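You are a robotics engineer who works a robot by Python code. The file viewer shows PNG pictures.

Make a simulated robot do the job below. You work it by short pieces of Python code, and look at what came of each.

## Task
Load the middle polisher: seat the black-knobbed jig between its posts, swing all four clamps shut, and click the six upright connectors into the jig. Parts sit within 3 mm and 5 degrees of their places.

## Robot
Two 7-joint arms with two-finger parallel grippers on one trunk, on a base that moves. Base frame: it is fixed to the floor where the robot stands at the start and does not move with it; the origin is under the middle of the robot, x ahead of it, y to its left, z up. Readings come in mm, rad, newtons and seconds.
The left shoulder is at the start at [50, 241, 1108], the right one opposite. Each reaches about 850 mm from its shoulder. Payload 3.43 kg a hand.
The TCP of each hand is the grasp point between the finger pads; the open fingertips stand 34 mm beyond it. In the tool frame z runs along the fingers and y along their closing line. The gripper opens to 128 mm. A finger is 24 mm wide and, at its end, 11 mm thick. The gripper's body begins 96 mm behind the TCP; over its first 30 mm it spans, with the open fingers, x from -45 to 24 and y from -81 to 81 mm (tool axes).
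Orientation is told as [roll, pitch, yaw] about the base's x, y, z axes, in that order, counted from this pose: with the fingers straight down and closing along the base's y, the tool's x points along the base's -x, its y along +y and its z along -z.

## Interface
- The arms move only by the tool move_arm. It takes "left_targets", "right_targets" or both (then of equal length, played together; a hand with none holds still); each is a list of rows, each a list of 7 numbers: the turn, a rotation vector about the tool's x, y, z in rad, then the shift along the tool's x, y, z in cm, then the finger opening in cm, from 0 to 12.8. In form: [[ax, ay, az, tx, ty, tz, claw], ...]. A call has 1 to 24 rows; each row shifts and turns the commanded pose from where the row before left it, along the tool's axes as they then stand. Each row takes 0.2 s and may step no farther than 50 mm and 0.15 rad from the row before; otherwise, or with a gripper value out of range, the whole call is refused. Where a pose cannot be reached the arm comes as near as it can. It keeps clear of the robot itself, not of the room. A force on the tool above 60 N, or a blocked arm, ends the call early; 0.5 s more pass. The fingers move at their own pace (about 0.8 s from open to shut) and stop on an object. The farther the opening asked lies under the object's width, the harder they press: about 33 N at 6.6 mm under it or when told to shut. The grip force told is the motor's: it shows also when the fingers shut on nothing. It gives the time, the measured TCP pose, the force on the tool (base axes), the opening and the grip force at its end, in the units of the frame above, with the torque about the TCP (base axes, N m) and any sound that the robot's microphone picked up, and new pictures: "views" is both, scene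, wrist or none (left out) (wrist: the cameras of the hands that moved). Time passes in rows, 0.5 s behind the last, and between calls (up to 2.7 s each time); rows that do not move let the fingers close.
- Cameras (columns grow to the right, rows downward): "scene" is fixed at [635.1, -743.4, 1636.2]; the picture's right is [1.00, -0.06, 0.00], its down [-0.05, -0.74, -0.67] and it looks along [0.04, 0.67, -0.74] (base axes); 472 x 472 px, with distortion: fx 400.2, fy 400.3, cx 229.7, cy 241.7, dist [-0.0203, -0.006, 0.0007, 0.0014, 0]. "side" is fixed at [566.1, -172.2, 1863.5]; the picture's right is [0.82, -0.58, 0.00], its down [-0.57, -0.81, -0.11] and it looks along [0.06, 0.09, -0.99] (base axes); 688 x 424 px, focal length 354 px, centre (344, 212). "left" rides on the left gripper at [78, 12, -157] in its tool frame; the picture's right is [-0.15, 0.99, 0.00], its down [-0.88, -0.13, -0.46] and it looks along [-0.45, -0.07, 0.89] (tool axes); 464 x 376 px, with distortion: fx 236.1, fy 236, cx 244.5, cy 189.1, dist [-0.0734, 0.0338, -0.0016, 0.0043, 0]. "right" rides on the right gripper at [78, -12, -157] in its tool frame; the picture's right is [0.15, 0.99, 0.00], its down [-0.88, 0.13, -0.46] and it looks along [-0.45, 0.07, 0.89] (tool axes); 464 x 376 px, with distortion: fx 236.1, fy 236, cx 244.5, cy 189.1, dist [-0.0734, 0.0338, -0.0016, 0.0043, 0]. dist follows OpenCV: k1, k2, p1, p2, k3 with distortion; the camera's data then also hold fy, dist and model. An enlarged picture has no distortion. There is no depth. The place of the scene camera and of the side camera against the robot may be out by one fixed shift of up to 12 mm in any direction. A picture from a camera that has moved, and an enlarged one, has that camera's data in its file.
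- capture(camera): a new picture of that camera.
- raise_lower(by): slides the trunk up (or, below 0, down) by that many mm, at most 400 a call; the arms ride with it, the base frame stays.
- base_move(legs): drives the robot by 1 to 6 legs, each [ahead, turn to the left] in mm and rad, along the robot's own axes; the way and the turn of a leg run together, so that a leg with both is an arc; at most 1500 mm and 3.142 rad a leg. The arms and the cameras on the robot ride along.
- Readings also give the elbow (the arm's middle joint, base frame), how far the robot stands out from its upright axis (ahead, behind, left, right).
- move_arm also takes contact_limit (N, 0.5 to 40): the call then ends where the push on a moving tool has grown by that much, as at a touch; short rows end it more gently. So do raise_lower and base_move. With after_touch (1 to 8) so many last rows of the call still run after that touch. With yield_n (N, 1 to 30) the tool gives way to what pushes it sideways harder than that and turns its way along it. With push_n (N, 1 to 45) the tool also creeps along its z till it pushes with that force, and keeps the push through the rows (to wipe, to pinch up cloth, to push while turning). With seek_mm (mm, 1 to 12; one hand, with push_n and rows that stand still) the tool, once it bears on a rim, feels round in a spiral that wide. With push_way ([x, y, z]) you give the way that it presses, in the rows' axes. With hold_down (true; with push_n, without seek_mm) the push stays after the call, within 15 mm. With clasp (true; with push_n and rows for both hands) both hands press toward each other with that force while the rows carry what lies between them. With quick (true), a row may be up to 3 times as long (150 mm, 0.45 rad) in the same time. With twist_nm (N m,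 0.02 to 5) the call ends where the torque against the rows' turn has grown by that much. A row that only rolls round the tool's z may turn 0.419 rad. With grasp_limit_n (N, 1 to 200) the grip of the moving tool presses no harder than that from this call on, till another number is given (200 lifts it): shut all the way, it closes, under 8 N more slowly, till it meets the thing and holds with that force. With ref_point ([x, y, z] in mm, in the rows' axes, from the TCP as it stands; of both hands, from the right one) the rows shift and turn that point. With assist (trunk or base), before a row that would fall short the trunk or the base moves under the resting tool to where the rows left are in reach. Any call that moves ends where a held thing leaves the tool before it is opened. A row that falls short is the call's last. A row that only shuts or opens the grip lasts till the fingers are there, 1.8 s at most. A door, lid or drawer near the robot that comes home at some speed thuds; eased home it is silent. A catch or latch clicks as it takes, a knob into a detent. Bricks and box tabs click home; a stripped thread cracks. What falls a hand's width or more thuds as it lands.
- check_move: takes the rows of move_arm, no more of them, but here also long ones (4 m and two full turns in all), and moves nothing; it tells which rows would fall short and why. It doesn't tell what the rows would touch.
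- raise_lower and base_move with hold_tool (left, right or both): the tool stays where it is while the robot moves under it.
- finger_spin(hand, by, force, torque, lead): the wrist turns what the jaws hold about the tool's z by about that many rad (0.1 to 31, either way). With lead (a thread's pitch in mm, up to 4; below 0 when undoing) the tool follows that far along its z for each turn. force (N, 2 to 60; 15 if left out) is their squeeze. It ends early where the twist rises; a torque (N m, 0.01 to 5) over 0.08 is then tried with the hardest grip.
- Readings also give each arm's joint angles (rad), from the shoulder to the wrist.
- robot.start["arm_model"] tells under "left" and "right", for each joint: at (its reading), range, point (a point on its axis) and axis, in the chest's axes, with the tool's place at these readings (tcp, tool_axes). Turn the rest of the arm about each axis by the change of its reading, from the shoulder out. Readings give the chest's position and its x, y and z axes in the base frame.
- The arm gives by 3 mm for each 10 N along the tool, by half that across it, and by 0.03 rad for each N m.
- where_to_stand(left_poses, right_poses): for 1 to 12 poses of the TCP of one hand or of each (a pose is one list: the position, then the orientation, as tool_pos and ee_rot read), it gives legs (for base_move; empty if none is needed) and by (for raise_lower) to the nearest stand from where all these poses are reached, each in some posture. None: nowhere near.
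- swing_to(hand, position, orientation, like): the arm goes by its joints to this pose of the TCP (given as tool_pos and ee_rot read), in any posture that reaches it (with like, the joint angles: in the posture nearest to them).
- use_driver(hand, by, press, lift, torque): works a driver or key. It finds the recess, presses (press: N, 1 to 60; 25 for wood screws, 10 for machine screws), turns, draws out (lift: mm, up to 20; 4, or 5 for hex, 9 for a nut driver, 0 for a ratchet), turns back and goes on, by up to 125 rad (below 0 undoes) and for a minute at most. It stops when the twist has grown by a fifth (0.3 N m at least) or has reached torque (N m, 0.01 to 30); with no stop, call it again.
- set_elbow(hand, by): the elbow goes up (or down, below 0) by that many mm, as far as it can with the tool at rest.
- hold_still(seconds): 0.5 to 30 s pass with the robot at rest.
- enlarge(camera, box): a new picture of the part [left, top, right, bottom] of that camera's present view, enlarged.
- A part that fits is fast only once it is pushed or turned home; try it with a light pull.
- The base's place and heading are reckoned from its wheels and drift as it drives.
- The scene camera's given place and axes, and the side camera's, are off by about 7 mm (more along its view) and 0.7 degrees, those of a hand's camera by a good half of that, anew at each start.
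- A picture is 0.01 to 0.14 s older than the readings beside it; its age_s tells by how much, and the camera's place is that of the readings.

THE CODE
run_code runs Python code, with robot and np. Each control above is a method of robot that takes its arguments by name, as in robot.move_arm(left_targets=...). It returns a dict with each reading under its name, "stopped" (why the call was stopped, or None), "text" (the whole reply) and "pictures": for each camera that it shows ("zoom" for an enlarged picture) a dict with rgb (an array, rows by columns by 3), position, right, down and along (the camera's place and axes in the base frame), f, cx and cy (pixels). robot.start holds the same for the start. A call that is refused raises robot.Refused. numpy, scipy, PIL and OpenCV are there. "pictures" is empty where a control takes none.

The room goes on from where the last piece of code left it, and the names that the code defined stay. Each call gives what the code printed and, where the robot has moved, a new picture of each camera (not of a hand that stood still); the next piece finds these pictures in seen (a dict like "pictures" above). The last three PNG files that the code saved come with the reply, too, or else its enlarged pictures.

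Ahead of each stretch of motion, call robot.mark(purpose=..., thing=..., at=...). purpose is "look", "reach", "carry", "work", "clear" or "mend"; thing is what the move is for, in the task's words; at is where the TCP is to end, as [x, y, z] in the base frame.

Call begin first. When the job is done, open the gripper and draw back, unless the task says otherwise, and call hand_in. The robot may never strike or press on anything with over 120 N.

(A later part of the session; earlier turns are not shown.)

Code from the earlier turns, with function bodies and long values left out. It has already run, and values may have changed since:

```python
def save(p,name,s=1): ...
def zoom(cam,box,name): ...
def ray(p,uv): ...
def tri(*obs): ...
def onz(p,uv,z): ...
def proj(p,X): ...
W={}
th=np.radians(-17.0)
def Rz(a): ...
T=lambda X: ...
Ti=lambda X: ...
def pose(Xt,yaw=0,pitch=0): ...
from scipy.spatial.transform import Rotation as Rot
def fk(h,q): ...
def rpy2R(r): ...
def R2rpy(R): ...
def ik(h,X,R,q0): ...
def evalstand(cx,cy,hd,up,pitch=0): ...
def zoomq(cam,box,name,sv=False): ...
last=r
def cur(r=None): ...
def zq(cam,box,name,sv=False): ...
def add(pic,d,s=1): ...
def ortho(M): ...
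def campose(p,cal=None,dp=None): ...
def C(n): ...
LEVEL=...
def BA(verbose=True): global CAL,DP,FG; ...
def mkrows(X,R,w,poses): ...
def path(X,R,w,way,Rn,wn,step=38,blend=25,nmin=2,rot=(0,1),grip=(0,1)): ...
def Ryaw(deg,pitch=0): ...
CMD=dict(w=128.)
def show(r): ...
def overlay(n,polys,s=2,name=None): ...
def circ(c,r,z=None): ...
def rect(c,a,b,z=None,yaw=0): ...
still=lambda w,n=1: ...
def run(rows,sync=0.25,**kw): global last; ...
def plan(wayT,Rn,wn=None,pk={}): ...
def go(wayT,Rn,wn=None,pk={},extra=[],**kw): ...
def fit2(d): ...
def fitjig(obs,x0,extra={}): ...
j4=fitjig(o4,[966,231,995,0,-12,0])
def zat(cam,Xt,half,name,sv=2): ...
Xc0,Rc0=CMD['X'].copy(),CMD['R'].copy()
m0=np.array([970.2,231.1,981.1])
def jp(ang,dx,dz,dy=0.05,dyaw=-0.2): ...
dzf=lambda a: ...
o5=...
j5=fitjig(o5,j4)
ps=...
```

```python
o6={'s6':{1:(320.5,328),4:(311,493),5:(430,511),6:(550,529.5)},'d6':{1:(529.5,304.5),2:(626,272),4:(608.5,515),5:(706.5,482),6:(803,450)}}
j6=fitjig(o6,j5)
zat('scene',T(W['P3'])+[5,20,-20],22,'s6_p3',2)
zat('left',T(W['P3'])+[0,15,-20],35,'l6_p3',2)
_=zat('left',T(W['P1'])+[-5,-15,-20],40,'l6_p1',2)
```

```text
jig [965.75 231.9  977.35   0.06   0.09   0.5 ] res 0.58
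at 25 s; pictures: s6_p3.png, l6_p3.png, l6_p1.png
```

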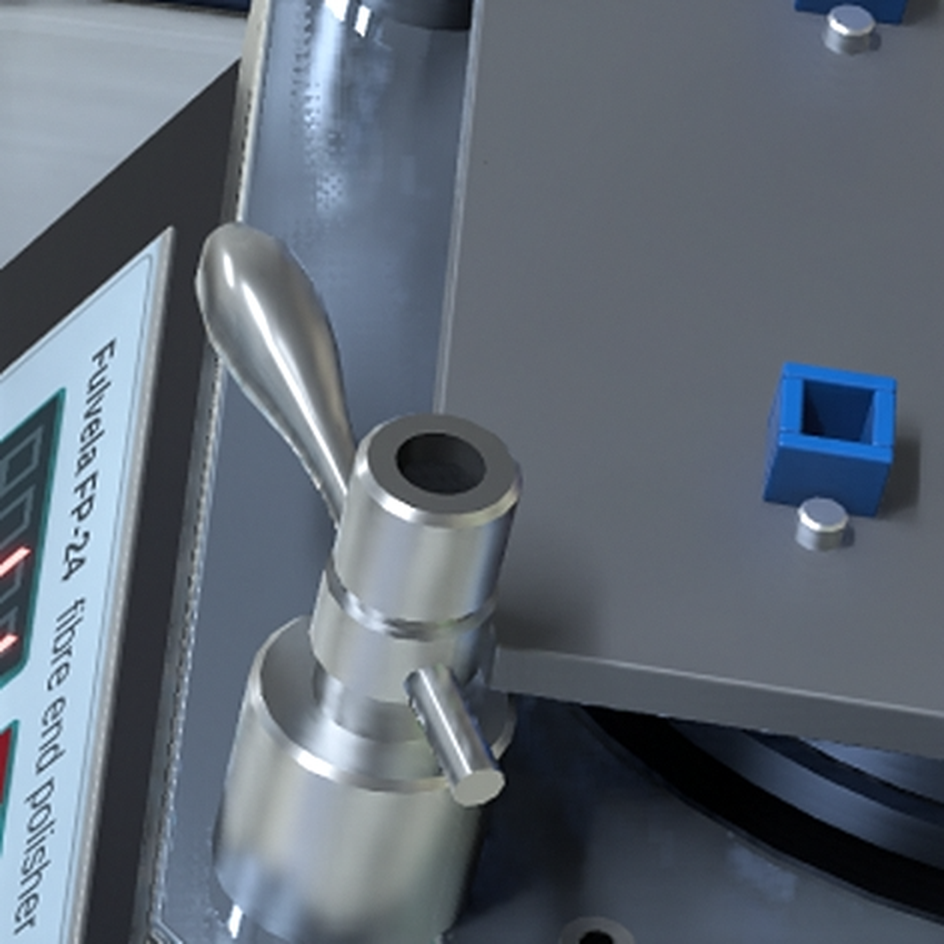

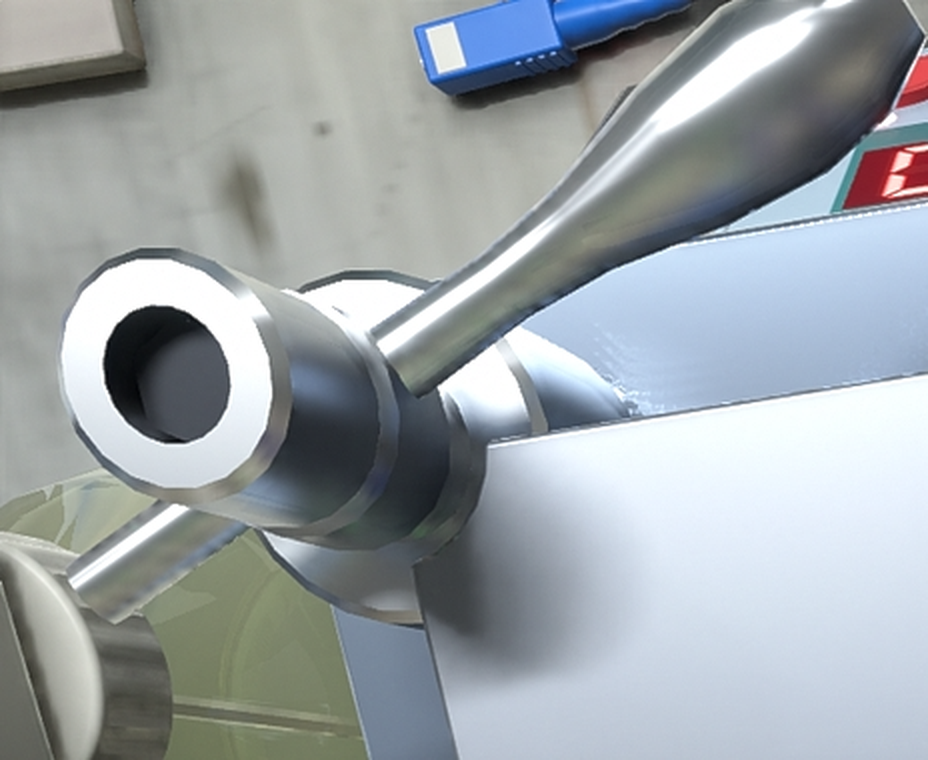

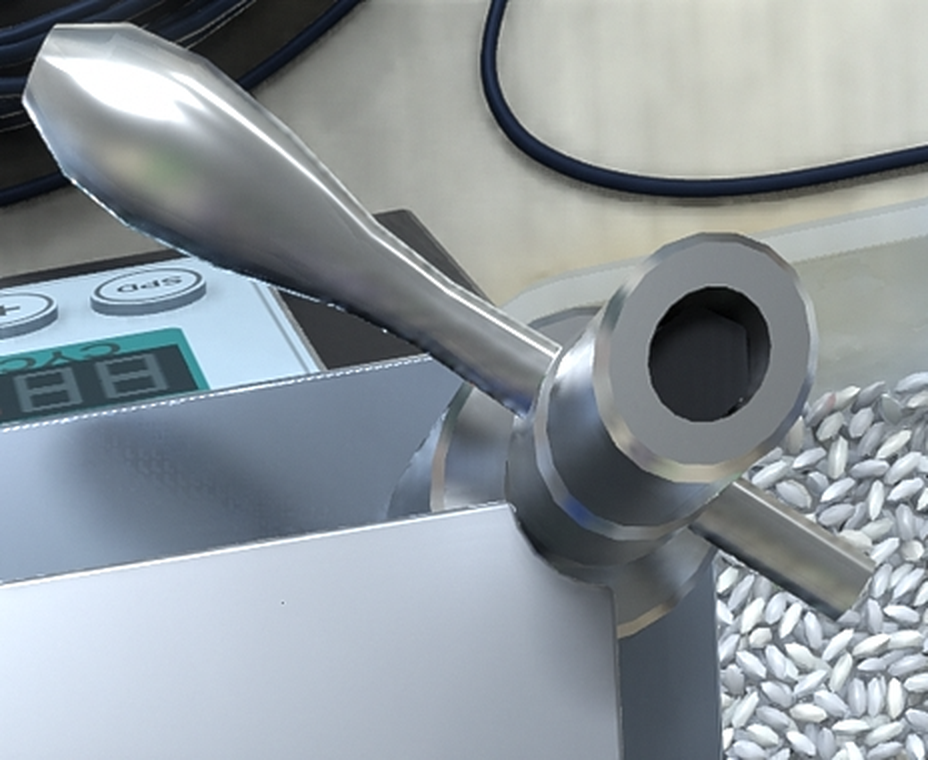

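```python
add('l6_p3',dict(P3=(167,374),T3=(90,599)),2);add('l6_p1',dict(P1=(709,354),T1=(860,590),H1=(38,60)),2)
add('s6_p3',dict(P3=(442,463),T3=(481,787),K4=(837,411)),2);add('d_p34',dict(T3=(206,324)));add('d_p1',dict(T1=(337,68)));add('s_postsL',dict(T1=(226,69)))
add('l6_jig',dict(K1=(567,305),K2=(579,434),K4=(282.5,347.5),K5=(307,472.5)),2)
add('s6',{'K%d'%i:v for i,v in o6['s6'].items()},2);add('d6',{'K%d'%i:v for i,v in o6['d6'].items()},2)
add('d4_p4',dict(P4=(513.5,314.5),scr4=(188,544),T4=(457,530)),1.5);add('s4_p4',dict(P4=(349,355),T4=(239,610)),1.5)
add('l4_p2',dict(P2=(438,357)),2);add('l4_jig',dict(P3=(89,133),P1=(707,34)),2);add('l5_jig',dict(P3=(96,210),P1=(707,113),P2=(703,657)),2)
LEVEL.append(['K%d'%i for i in range(1,7)])
BA()
def handle_poly(i,ang,z):
    P=T(W['P%d'%i]);d=np.array([np.cos(np.radians(ang)),np.sin(np.radians(ang)),0]);n=np.array([-d[1],d[0],0]);c=np.array([P[0],P[1],z])
    return [[c+d*s+r*(n*np.cos(a)+np.array([0,0,np.sin(a)])) for a in np.linspace(0,6.283,30)] for s,r in((-25,2.7),(12,2.7),(49,6.3),(60,3))]
HA={i:np.degrees(np.arctan2(*T(W['H%d'%i]-W['P%d'%i])[[1,0]])) for i in range(1,5)};print(HA)
overlay('s6_p3',handle_poly(3,HA[3],972.5));_=overlay('l6_p1',handle_poly(1,HA[1],972.5))
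```

```text
d3 0.8 A4; d4_p4 0.4 P4; d6 0.5 K2; d_con 0.9 C1; d_jig2 0.4 S6; d_p1 1.8 P1; d_p2 1.2 H2; d_p34 1.8 T3; d_pol_near 0.4 N3; l0_jig 0.6 C5; l0_near 0.9 N4; l0_pol 3.3 H1; l1_con 0.6 C4; l1_jig 0.6 S4; l2_jig 0.4 S2; l3_jig 1.1 P3; l4_jig 0.1 P3; l4_p2 0.1 P2; l5_jig 0.7 P1; l6_jig 1.0 K4; l6_p1 0.9 T1; l6_p3 0.6 T3; s3 0.7 P4; s4_p4 0.6 P4; s6 1.3 K4; s6_p3 0.9 K4; s_con 0.7 C3; s_jig2 0.8 S4; s_pol_near 0.4 N4; s_postsL 0.9 P3; s_postsR 1.6 H2; F l0_fa [-0.5  0.1]; F l0_fa [0.5 0.6]; F l0_fb [ 0.3 -0. ]; F l0_fb [-0.2 -0.5]; F s0_fing [0.2 0.1]; F s0_fing [ 0.1 -0. ]; F l1_jig [ 0.6 -0.5]; F l1_jig [-0.6  0.2]; 
scene [-2.56 -9.93 -9.6 ] [-0.37 -0.08 -0.06]
side [-0.38 -4.9  -8.11] [-0.03 -0.2   0.14]
left [-0.23  2.67  0.46] [-0.11 -0.2  -0.17]
fg [-0.25  0.58  0.01]
[ 654.3 -248.   888.1] [-0.   -0.35  0.13] [-0.07 -0.    0.1 ]
[ 656.4 -247.5  812.1] [-0.16 -0.55 -0.11] [-0.02  0.    0.01]
[ 672.3 -368.6 1317.8] [-0.25  0.41 -0.62] [ 0.06  0.06 -0.04]
[ 990.5  -62.6 1066.1] [ 0.17  0.65 -0.12] [ 0.04 -0.04 -0.05]
[ 991.   -60.1 1028.4] [ 0.17 -0.4   0.35] [-0.   -0.06  0.02]
[ 991.3  -61.8 1032.8] [0.76 0.54 0.42] [ 0.03 -0.04 -0.02]
[ 998.9  -62.1 1012.8] [-0.64 -0.21 -0.03] [-0.01  0.03 -0.04]
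A1 [ 926.05  272.11 1029.59]; A2 [ 963.45  272.36 1029.85]; A4 [ 926.33  188.73 1028.69]; A5 [ 963.9   188.76 1029.22]; A6 [1001.51  187.84 1030.68]; C1 [ 653.67 -157.31  807.49]; C2 [ 698.47 -157.2   807.47]; C3 [ 743.4  -157.39  807.35]; C4 [ 653.66 -197.45  807.52]; C5 [ 698.48 -197.37  807.32]; C6 [ 743.39 -197.38  807.3 ]; H1 [847.73 260.94 972.48]; H2 [1069.6   256.9   971.54]; H3 [860.79 204.48 973.64]; H4 [1065.03  211.31  972.3 ]; K1 [927.54 273.79 975.96]; K2 [965.19 274.1  975.91]; K4 [928.21 189.72 975.7 ]; K5 [966.21 190.59 975.94]; K6 [1003.92  190.99  975.92]; N1 [883.77 -55.76 993.87]; N2 [1046.71  -52.34  993.88]; N3 [ 886.77 -213.62  993.86]; N4 [1049.73 -210.34  993.85]; P1 [882.95 309.13 993.82]; P2 [1045.68  310.95  993.83]; P3 [884.66 151.22 993.99]; P4 [1047.75  153.13  993.86]; S1 [660.88  -3.52 773.79]; S2 [698.59  -3.42 773.75]; S3 [736.52  -3.51 773.74]; S4 [660.69 -87.15 773.77]; S5 [698.41 -87.22 773.73]; S6 [736.29 -87.3  773.74]; T1 [897.91 329.47 970.  ]; T3 [894.99 128.02 970.34]; T4 [1040.9   129.44  969.63]; knob [698.37 -45.23 800.33]; n1 [901.79 -73.09 966.38]; n2 [1029.73  -70.56  966.35]; n3 [ 904.11 -195.13  966.2 ]; n4 [1032.13 -192.56  966.35]; scr1 [911.49 316.39 932.76]; scr2 [1017.42  317.54  932.77]; scr3 [913.36 144.4  932.84]; scr4 [1019.46  145.81  932.8 ]; 
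{1: np.float64(-126.16624360202431), 2: np.float64(-66.12819905605805), 3: np.float64(114.13407395521085), 4: np.float64(73.46173873024505)}
at 25 s; pictures: s6_p3.png, l6_p1.png
```

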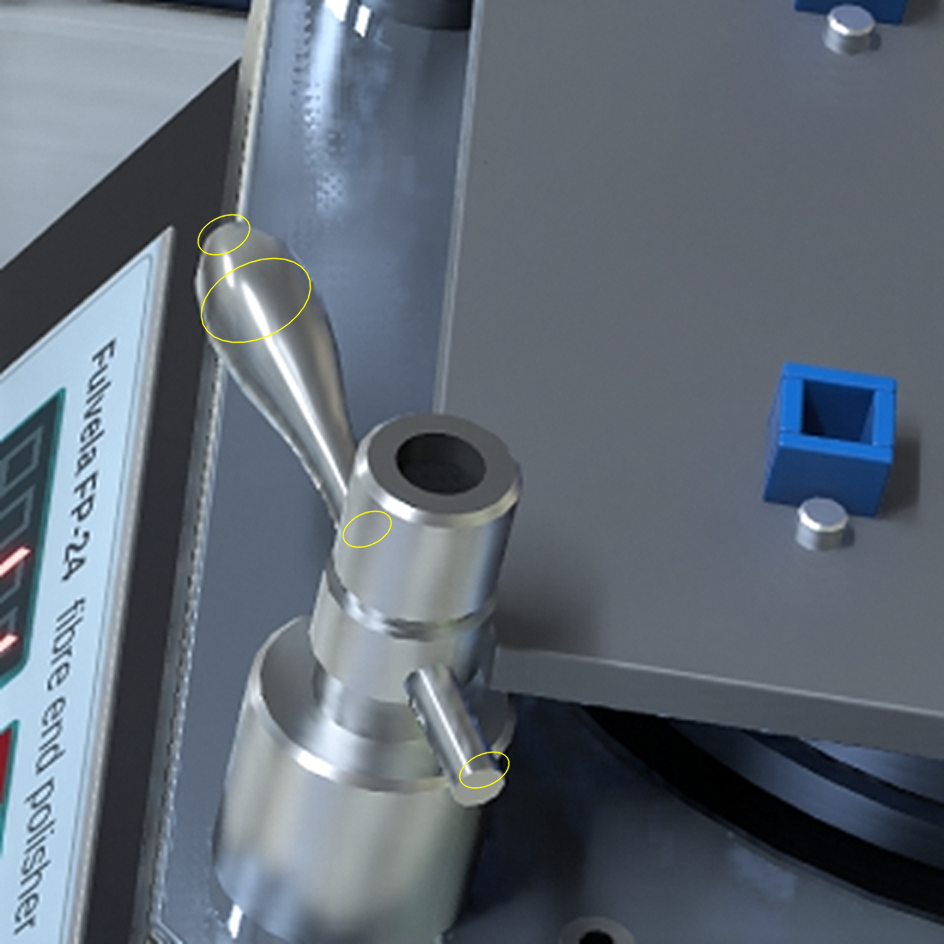

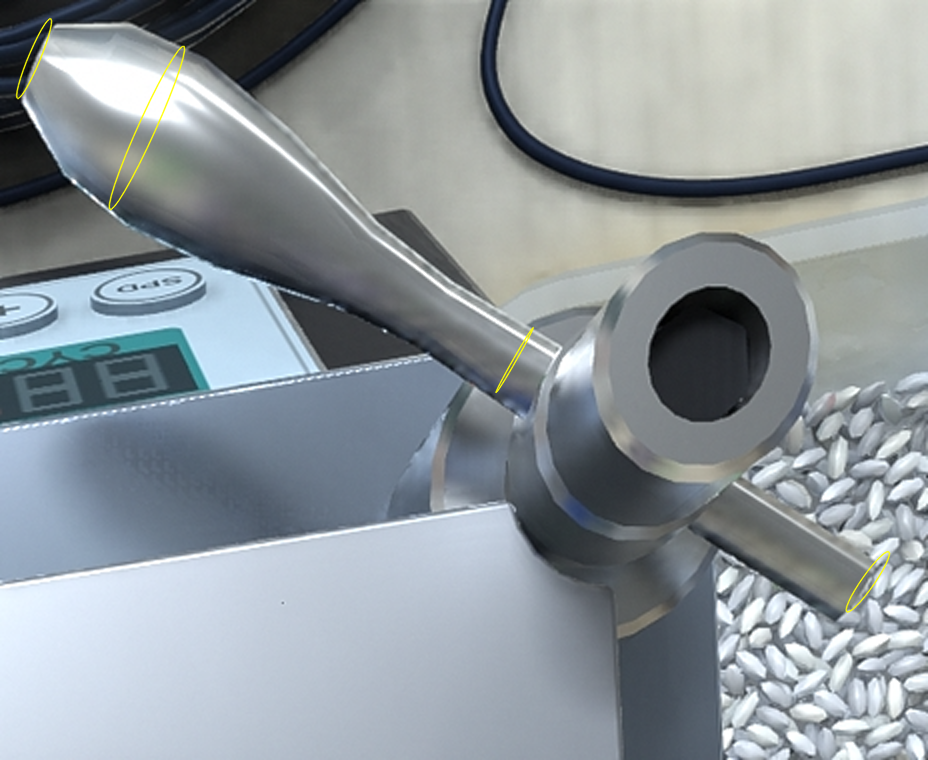

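```python
HA={1:-126.3,2:-66.1,3:114.0,4:73.9}
def handle_poly(i,ang,z):
    P=T(W['P%d'%i]);d=np.array([np.cos(np.radians(ang)),np.sin(np.radians(ang)),0]);n=np.array([-d[1],d[0],0]);c=np.array([P[0],P[1],z])
    return [[c+d*s+r*(n*np.cos(a)+np.array([0,0,np.sin(a)])) for a in np.linspace(0,6.283,30)] for s,r in((-25,2.7),(12,2.7),(48,6.5),(60,3))]
overlay('s6_p3',handle_poly(3,HA[3],970.2));_=overlay('l6_p1',handle_poly(1,HA[1],970.2))
_=overlay('l0_pol',sum([handle_poly(i,HA[i],970.2) for i in HA],[]),3)
```

```text
at 25 s; pictures: s6_p3.png, l6_p1.png, l0_pol.png
```

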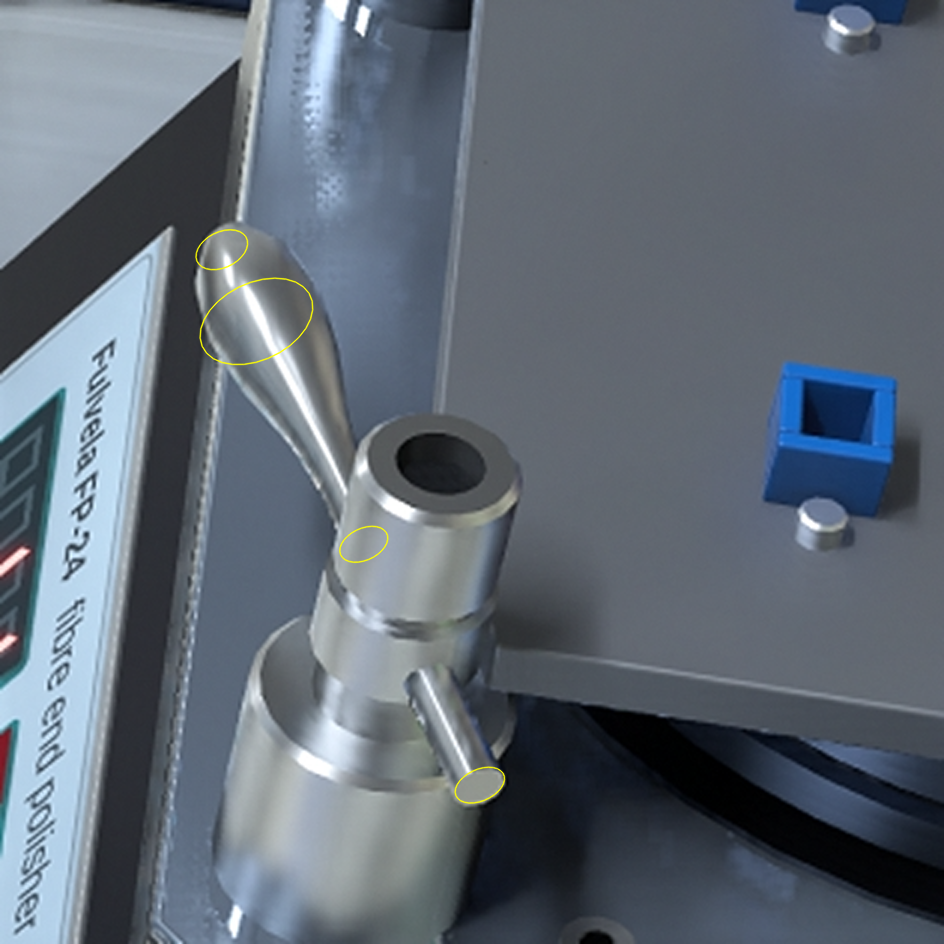

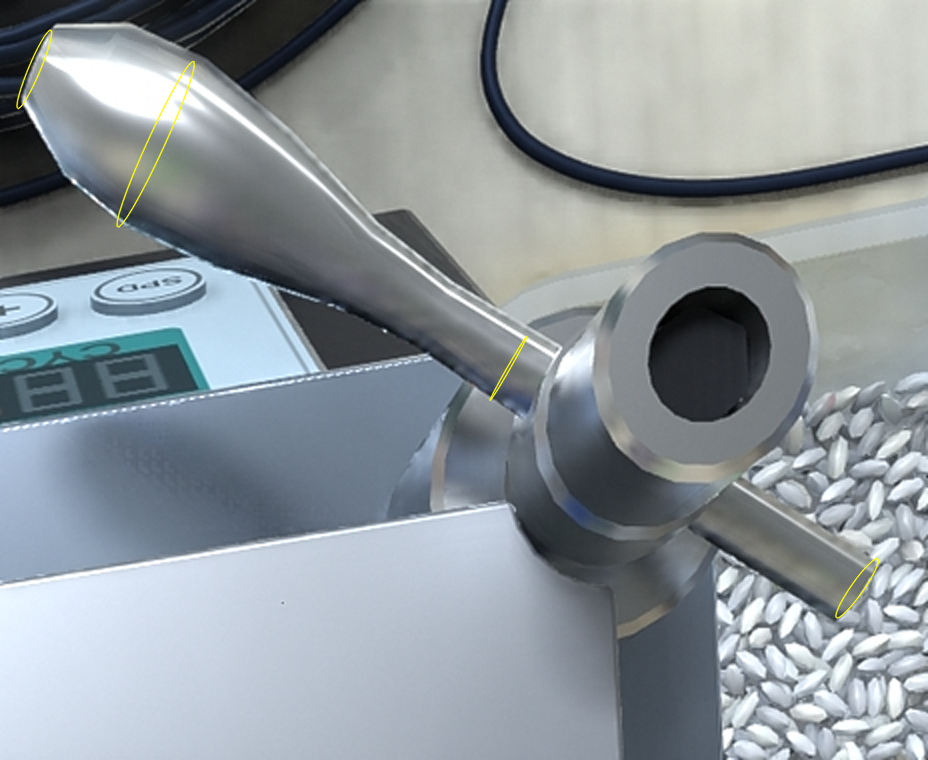

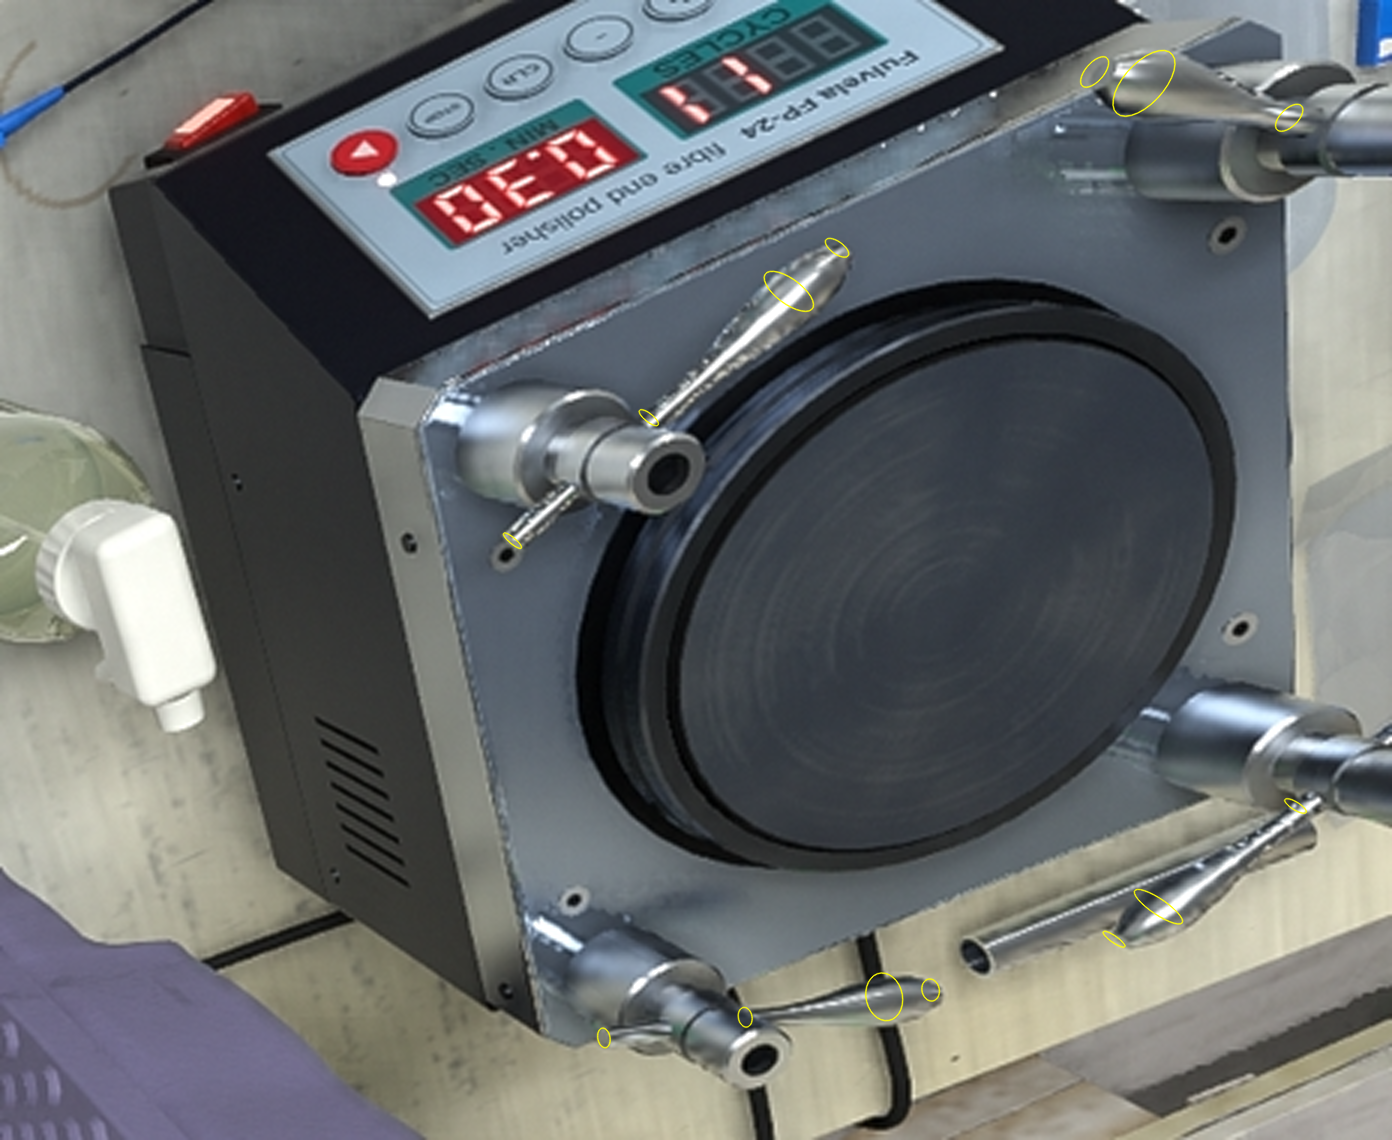

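```python
for n,o in dict(spring=[('d_gun',(297,181)),('s_gun',(391,157))],head=[('d_gun',(153,272)),('s_gun',(290,367))],neck=[('d_gun',(243,207)),('s_gun',(362,219))]).items():
    X,e=tri(*[(C(a),b) for a,b in o]);print(n,T(X),e)
def plane(n,a,b):
    o,d1=ray(C(n),a);_,d2=ray(C(n),b);return np.cross(d1,d2)
hd=np.cross(plane('d_gun',(297,181),(688,8)),plane('s_gun',(391,157),(472,20)));print('hose dir',T(hd/hd[2])*100)
PS=np.array([0,12,22,28,36,44,50,54,60.]);PR=np.array([2.7,2.7,2.9,3.4,5.0,6.3,6.5,6.0,3])
SG={1:-1,2:1,3:1,4:-1};END={1:-223.5,2:44.7,3:224.7,4:-43.5}
ss=np.linspace(10,60,101);rr=np.interp(ss,PS,PR)
def pushpos(i,ang,yaw=0,s0=45,gap=0,sg=None):
    sg=sg or SG[i]
    a=np.radians(ang);d=np.array([np.cos(a),np.sin(a)]);n=-sg*np.array([-d[1],d[0]])
    pts=np.outer(ss,d)+np.outer(rr,n);Q=Rz(np.radians(yaw))[:2,:2]
    for off in np.arange(30,5,-0.1):
        l=np.abs((pts-s0*d-off*n)@Q)-[10.5,9.5]
        if (np.linalg.norm(np.maximum(l,0),axis=1)<1.5).any():break
    return T(W['P%d'%i])[:2]+s0*d+(off+gap)*n
def qat(Xt,R):
    ca=np.array(last['chest axes']).T;return ik('left',ca.T@(Ti(Xt)-np.array(last['chest position'])),ca.T@R,np.array(last['left_joint angles']))
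print(last['left_joint angles'])
for i in (1,2,4,3):
    for a in np.linspace(HA[i],END[i],4):
        p=pushpos(i,a);q,e=qat(np.r_[p,1000],Ryaw(0));print(i,round(a),p,q,round(e,1))
```

```text
spring [1086.07   55.41 1133.37] [2.9, 2.9]
head [1088.85   36.58  908.44] [0.4, 0.4]
neck [1087.39   55.18 1069.85] [0.3, 0.3]
hose dir [  1.    -1.37 100.  ]
[1.958, 1.028, -2.068, 1.25, -1.237, 1.669, -2.665]
1 -126 [873.88 259.96] [ 2.06  1.53 -1.98  1.94 -1.53  1.63 -2.43] 0.0
1 -159 [848.47 273.69] [ 2.05  1.63 -1.94  2.02 -1.55  1.68 -2.44] 0.0
1 -191 [835.35 300.23] [ 2.04  1.72 -1.89  2.03 -1.57  1.72 -2.52] 0.0
1 -224 [835.24 324.22] [ 2.02  1.76 -1.87  1.99 -1.59  1.74 -2.6 ] 0.0
2 -66 [1045.08  261.46] [ 1.9   0.99 -2.06  1.07 -1.31  1.48 -2.81] 0.0
2 -29 [1074.59  270.42] [ 1.83  0.88 -2.04  0.82 -1.27  1.49 -2.95] 0.0
2 8 [1092.63  299.69] [ 1.64  0.89 -1.6   0.71 -1.57  1.6  -3.  ] 12.1
2 45 [1093.07  327.04] [ 1.65  0.95 -1.63  0.75 -1.57  1.58 -3.  ] 22.7
4 74 [1041.4  201.8] [ 1.9   0.92 -2.05  1.16 -1.31  1.46 -2.66] 0.0
4 35 [1072.35  196.62] [ 1.84  0.8  -2.03  0.93 -1.26  1.47 -2.76] 0.0
4 -4 [1093.95  167.05] [ 1.78  0.66 -2.01  0.74 -1.23  1.49 -2.81] 0.0
4 -44 [1095.47  138.04] [ 1.77  0.6  -2.    0.72 -1.22  1.49 -2.77] 0.0
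3 114 [885.26 200.74] [ 2.06  1.35 -2.03  1.94 -1.47  1.55 -2.27] 0.0
3 151 [855.7  191.71] [ 2.06  1.4  -2.01  2.07 -1.48  1.57 -2.19] 0.0
3 188 [837.7  162.45] [ 2.06  1.35 -2.02  2.14 -1.46  1.55 -2.07] 0.0
3 225 [837.27 135.13] [ 2.06  1.26 -2.02  2.14 -1.44  1.51 -1.99] 0.0
at 25 s; pictures: none, as the robot has not moved
```

```python
c=T(CMD['X'])
robot.mark(purpose="clear",thing="black-knobbed jig",at=[float(v) for v in Ti(c+[0,0,40])])
p=pushpos(1,HA[1],gap=4)
X,R=CMD['X'],CMD['R']
run(still(40,1))
robot.mark(purpose="reach",thing="front-left clamp",at=[float(v) for v in Ti([p[0],p[1],1003])])
go([c+[0,0,48],[p[0],p[1],1052],[p[0],p[1],1003]],Ryaw(0),0,dict(step=22,blend=12,rot=(0.15,0.75),grip=(0.35,0.7)))
zq('left',[100,20,400,270],'l7',2)
zq('scene',[290,140,420,270],'s7',2)
_=zq('side',[390,65,510,185],'d7',2)
```

```text
cmd [ 973.41  232.66 1012.8 ] read-cmd [ 0.14  1.93 -0.9 ]
t 26.4 T [ 973.55  234.59 1011.9 ] rpy [ 0.   12.03  0.56] F [ 0.6 -0.6 -0.3] M [ 0.    0.   -0.02] w 40.0 g 0.0 stop None chest [355.1, -171.6, 1208.9]
    {'left_mean force': [0.01, -0.14, -1.47], "left joints allow a turn about the tool's z of": [0.349, -5.76]}
cmd [ 877.1   257.59 1003.  ] read-cmd [-1.09 -0.85 -0.9 ]
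t 29.3 T [ 876.01  256.74 1002.1 ] rpy [-0.06  0.06  0.33] F [ 0.9 -0.3  0.8] M [ 0.    0.02 -0.02] w 0.0 g 25.7 stop None chest [355.1, -171.6, 1208.9]
    {"left joints allow a turn about the tool's z of": [0.524, -5.411]}
at 29 s; pictures: scene, left, side, l7.png, s7.png, d7.png
```

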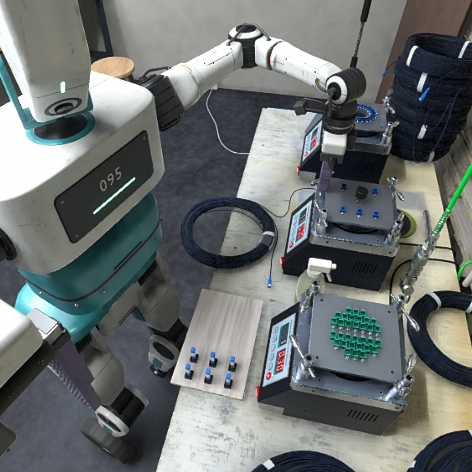

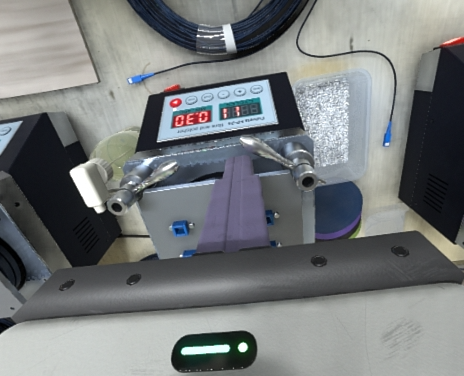

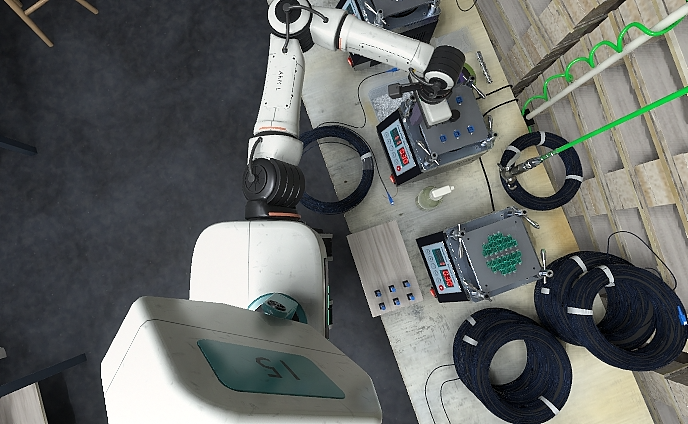

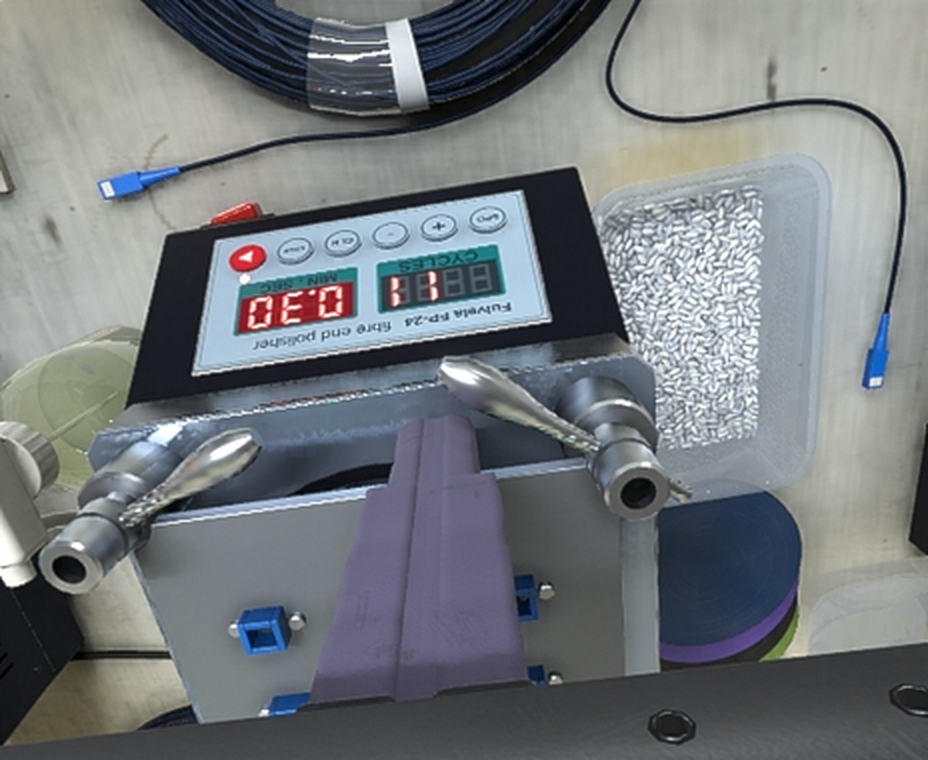

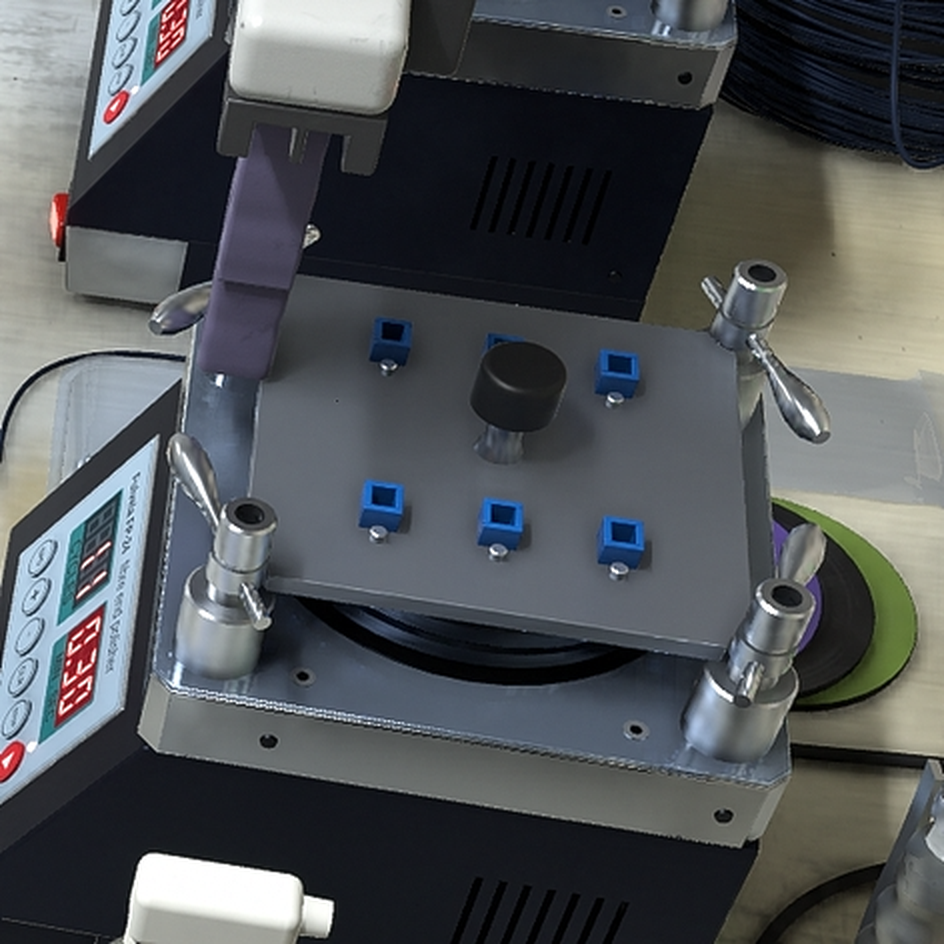

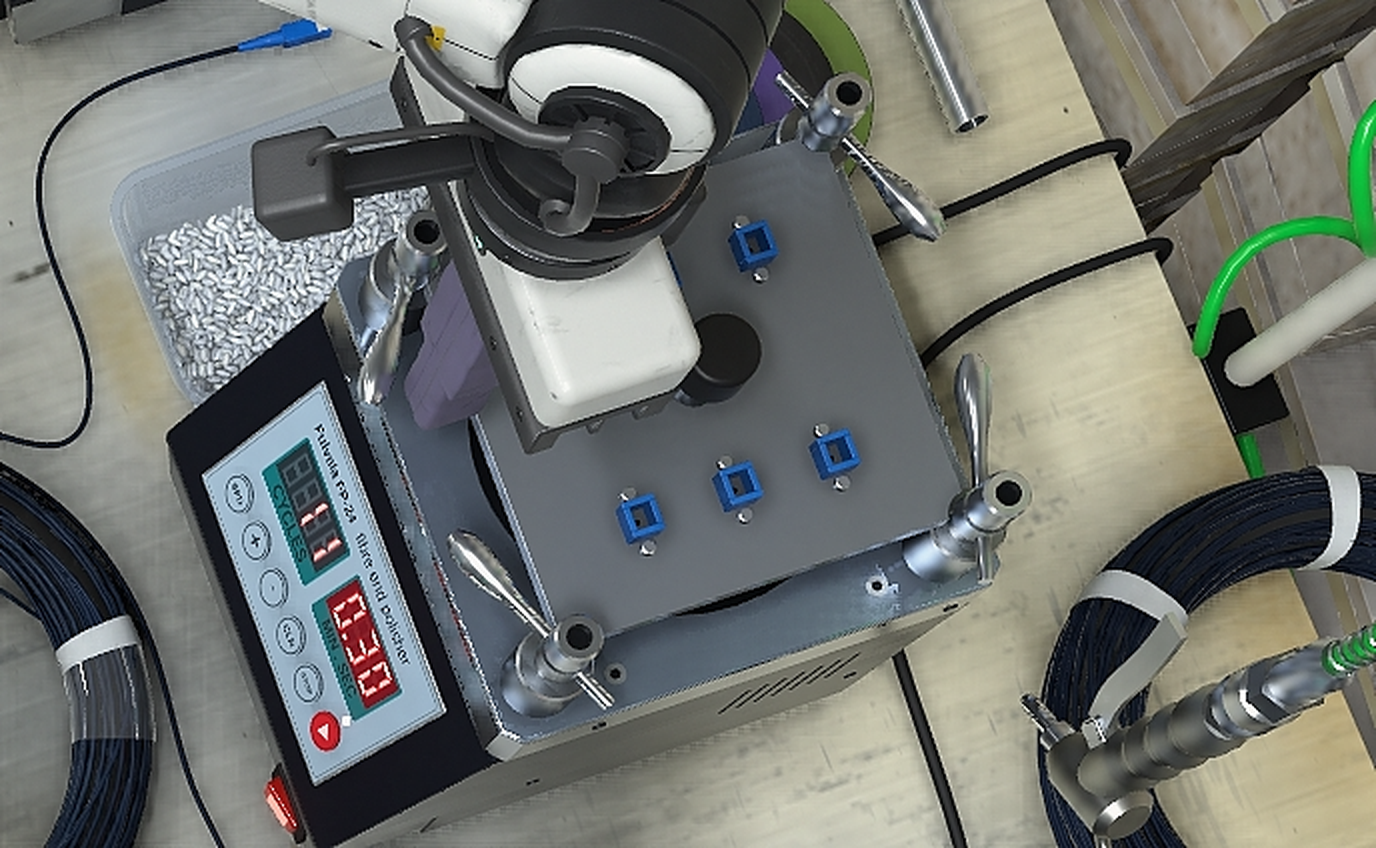

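```python
p=pushpos(1,END[1])
robot.mark(purpose="work",thing="front-left clamp",at=[float(v) for v in Ti([p[0],p[1],999])])
angs=np.r_[HA[1]+2-3*np.arange(5),np.linspace(HA[1]-14,-215,17)]
ps=[(Ti(np.r_[pushpos(1,a),max(999,1003-max(0,k-1)*1.0)]),Ryaw(0),0) for k,a in enumerate(angs)]
run(mkrows(CMD['X'],CMD['R'],0,ps),contact_limit=8)
_=zq('left',[140,40,400,250],'l8',2)
```

```text
cmd [833.93 317.58 999.  ] read-cmd [-1.26  0.57 -0.1 ]
t 34.1 T [832.67 318.15 998.9 ] rpy [-0.06 -0.11  0.27] F [ 0.1 -1.   0.2] M [-0.06 -0.02  0.01] w 0.0 g 26.1 stop None chest [355.1, -171.7, 1209.4]
    {"left joints allow a turn about the tool's z of": [0.349, -5.585]}
at 34 s; pictures: scene, left, side, l8.png
```

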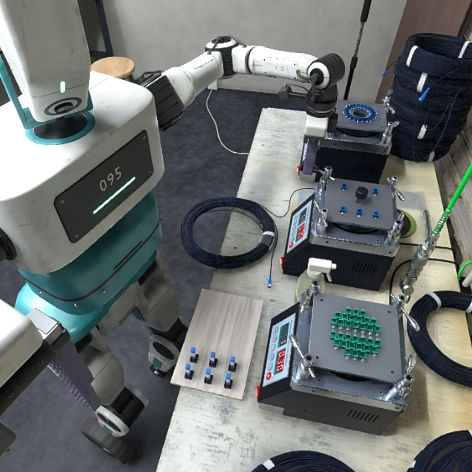

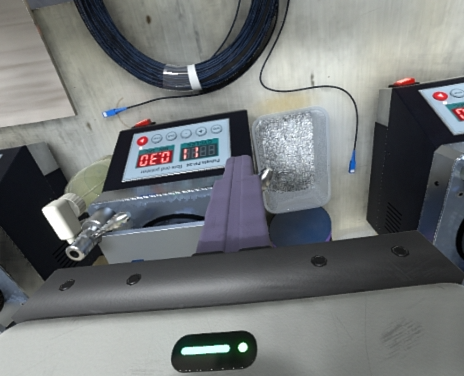

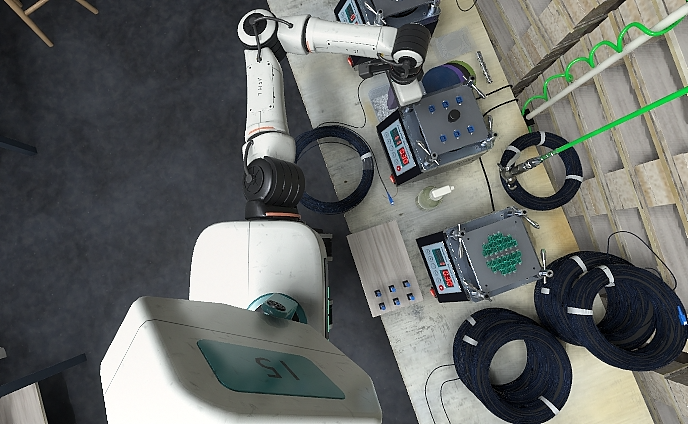

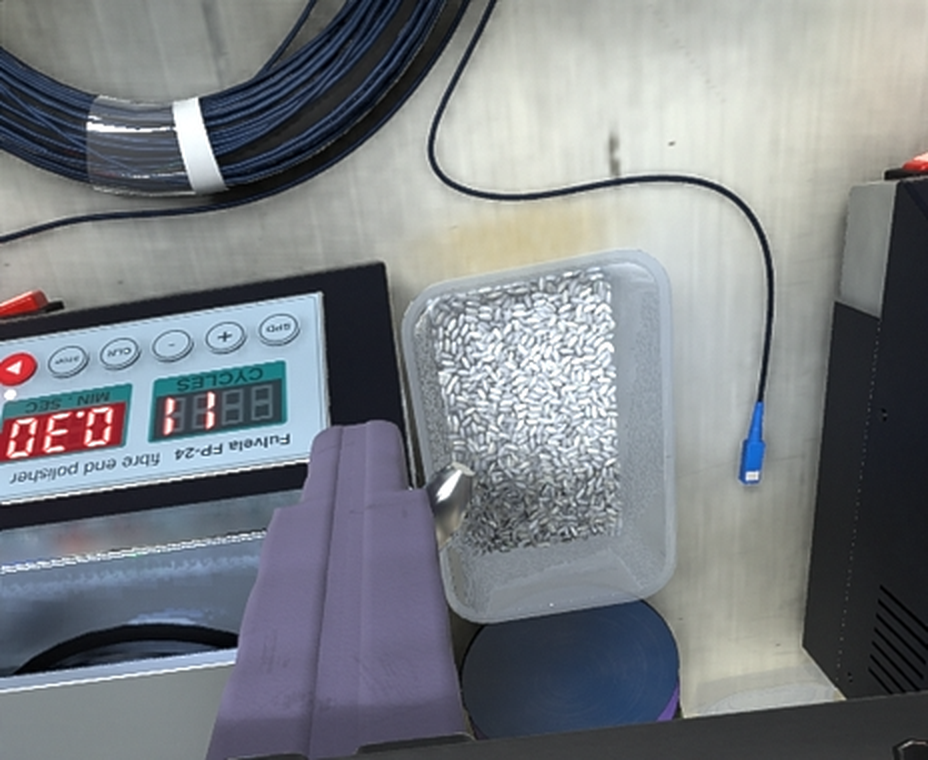

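```python
h=T(onz(C('l8'),(461/2,469/2),973.5))-T(W['P1']);print(np.degrees(np.arctan2(h[1],h[0]))-360,np.linalg.norm(h[:2]))
ps=[(Ti(np.r_[pushpos(1,a),999]),Ryaw(0),0) for a in np.arange(-217,-238,-2.)]
run(mkrows(CMD['X'],CMD['R'],0,ps),contact_limit=4)
_=zq('left',[140,40,400,250],'l9',2)
_=zat('scene',T(W['P1'])+[0,0,-20],30,'s9',2)
```

```text
-213.2974168625639 60.528362101560504
cmd [840.16 335.   999.  ] read-cmd [-3.82 -9.03  0.  ]
t 36.4 T [836.34 325.97 999.  ] rpy [-0.29  0.23 -0.02] F [-1.  -1.  -0.1] M [-0.08 -0.01 -0.02] w 0.0 g 25.3 stop stopped in row 9 (left hand): the force on the tool changed by as much as was asked; the commanded pose now lies on the row's line, as far along as the tool got chest [355.0, -171.7, 1209.4]
    {"left joints allow a turn about the tool's z of": [0.349, -5.585], 'stopped in row 9 (left hand)': "the force on the tool changed by as much as was asked; the commanded pose now lies on the row's line, as far along as the tool got"}
at 36 s; pictures: scene, left, side, l9.png, s9.png
```

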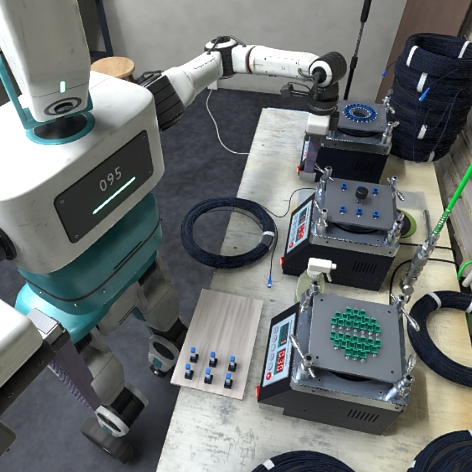

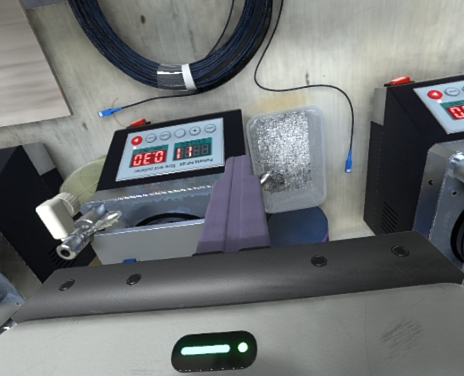

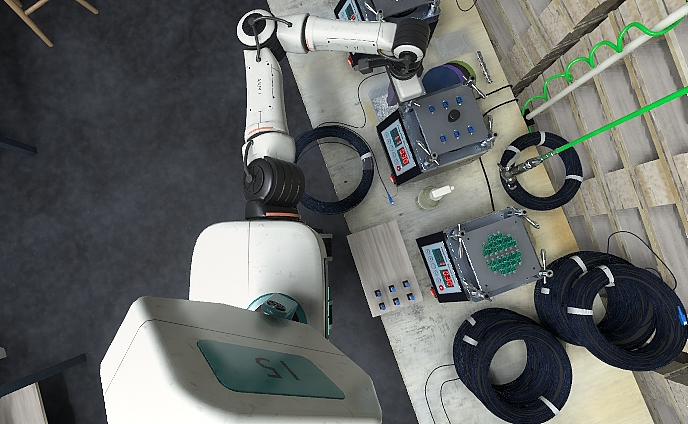

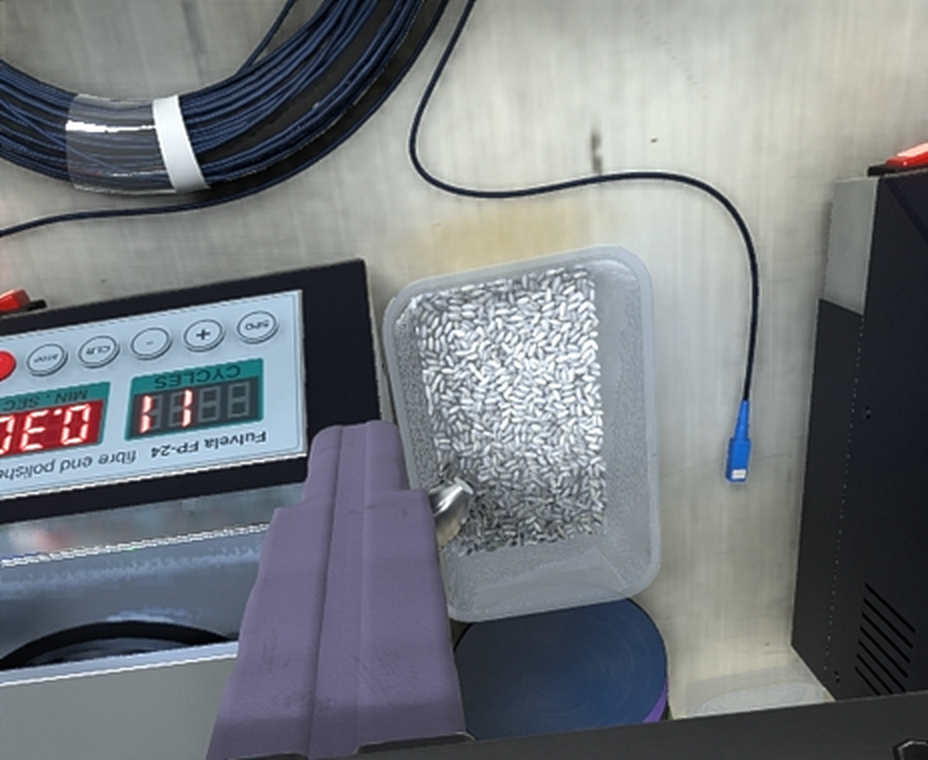

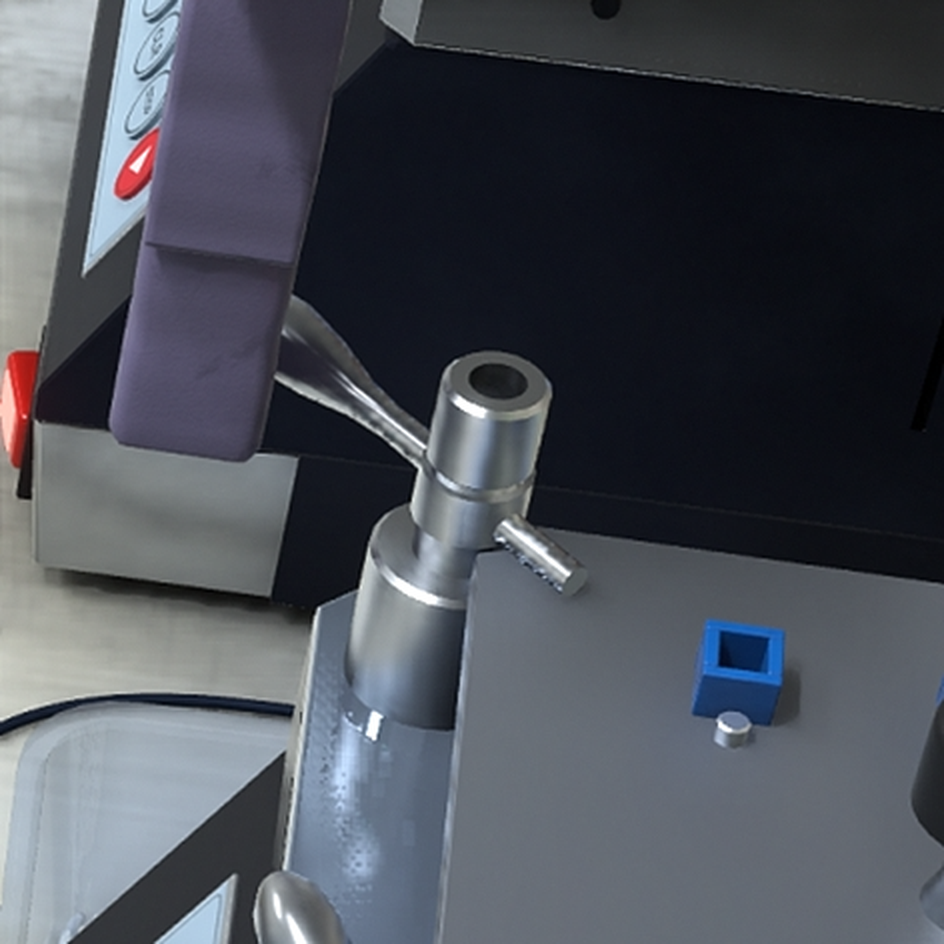

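```python
def hang(n,uv,i,z=973.5):
    h=T(onz(C(n),np.array(uv)/2,z))-T(W['P%d'%i]);return round(np.degrees(np.arctan2(h[1],h[0])),1),np.linalg.norm(h[:2]).round(1)
print(hang('l9',(467,485),1),hang('s9',(576,582),1,970))
def nrm(i,a):
    a=np.radians(a);return -SG[i]*np.array([-np.sin(a),np.cos(a),0])
c=T(CMD['X']);p=pushpos(2,HA[2],24,gap=4)
robot.mark(purpose="reach",thing="rear-left clamp",at=[float(v) for v in Ti([p[0],p[1],1003])])
b=c+6*nrm(1,END[1])
go([b+[0,0,8],b+[0,0,56],[p[0],p[1],1055],[p[0],p[1],1003.3]],Ryaw(24),0,dict(step=32,blend=12,rot=(0.15,0.8)))
_=zq('left',[140,40,400,250],'l10',2)
_=zat('scene',T(W['P2'])+[0,-30,-20],35,'s10',2)
```

```text
(np.float64(135.4), np.float64(59.8)) (np.float64(-44.2), np.float64(25.6))
cmd [1043.34  260.69 1003.3 ] read-cmd [ 0.    0.78 -0.8 ]
t 39.3 T [1043.34  261.47 1002.5 ] rpy [ 0.4  -0.11 24.16] F [0.2 0.1 0. ] M [ 0.02 -0.01  0.01] w 0.0 g 25.9 stop None chest [354.2, -171.4, 1209.4]
    {"left joints allow a turn about the tool's z of": [0.524, -5.411]}
at 39 s; pictures: scene, left, side, l10.png, s10.png
```

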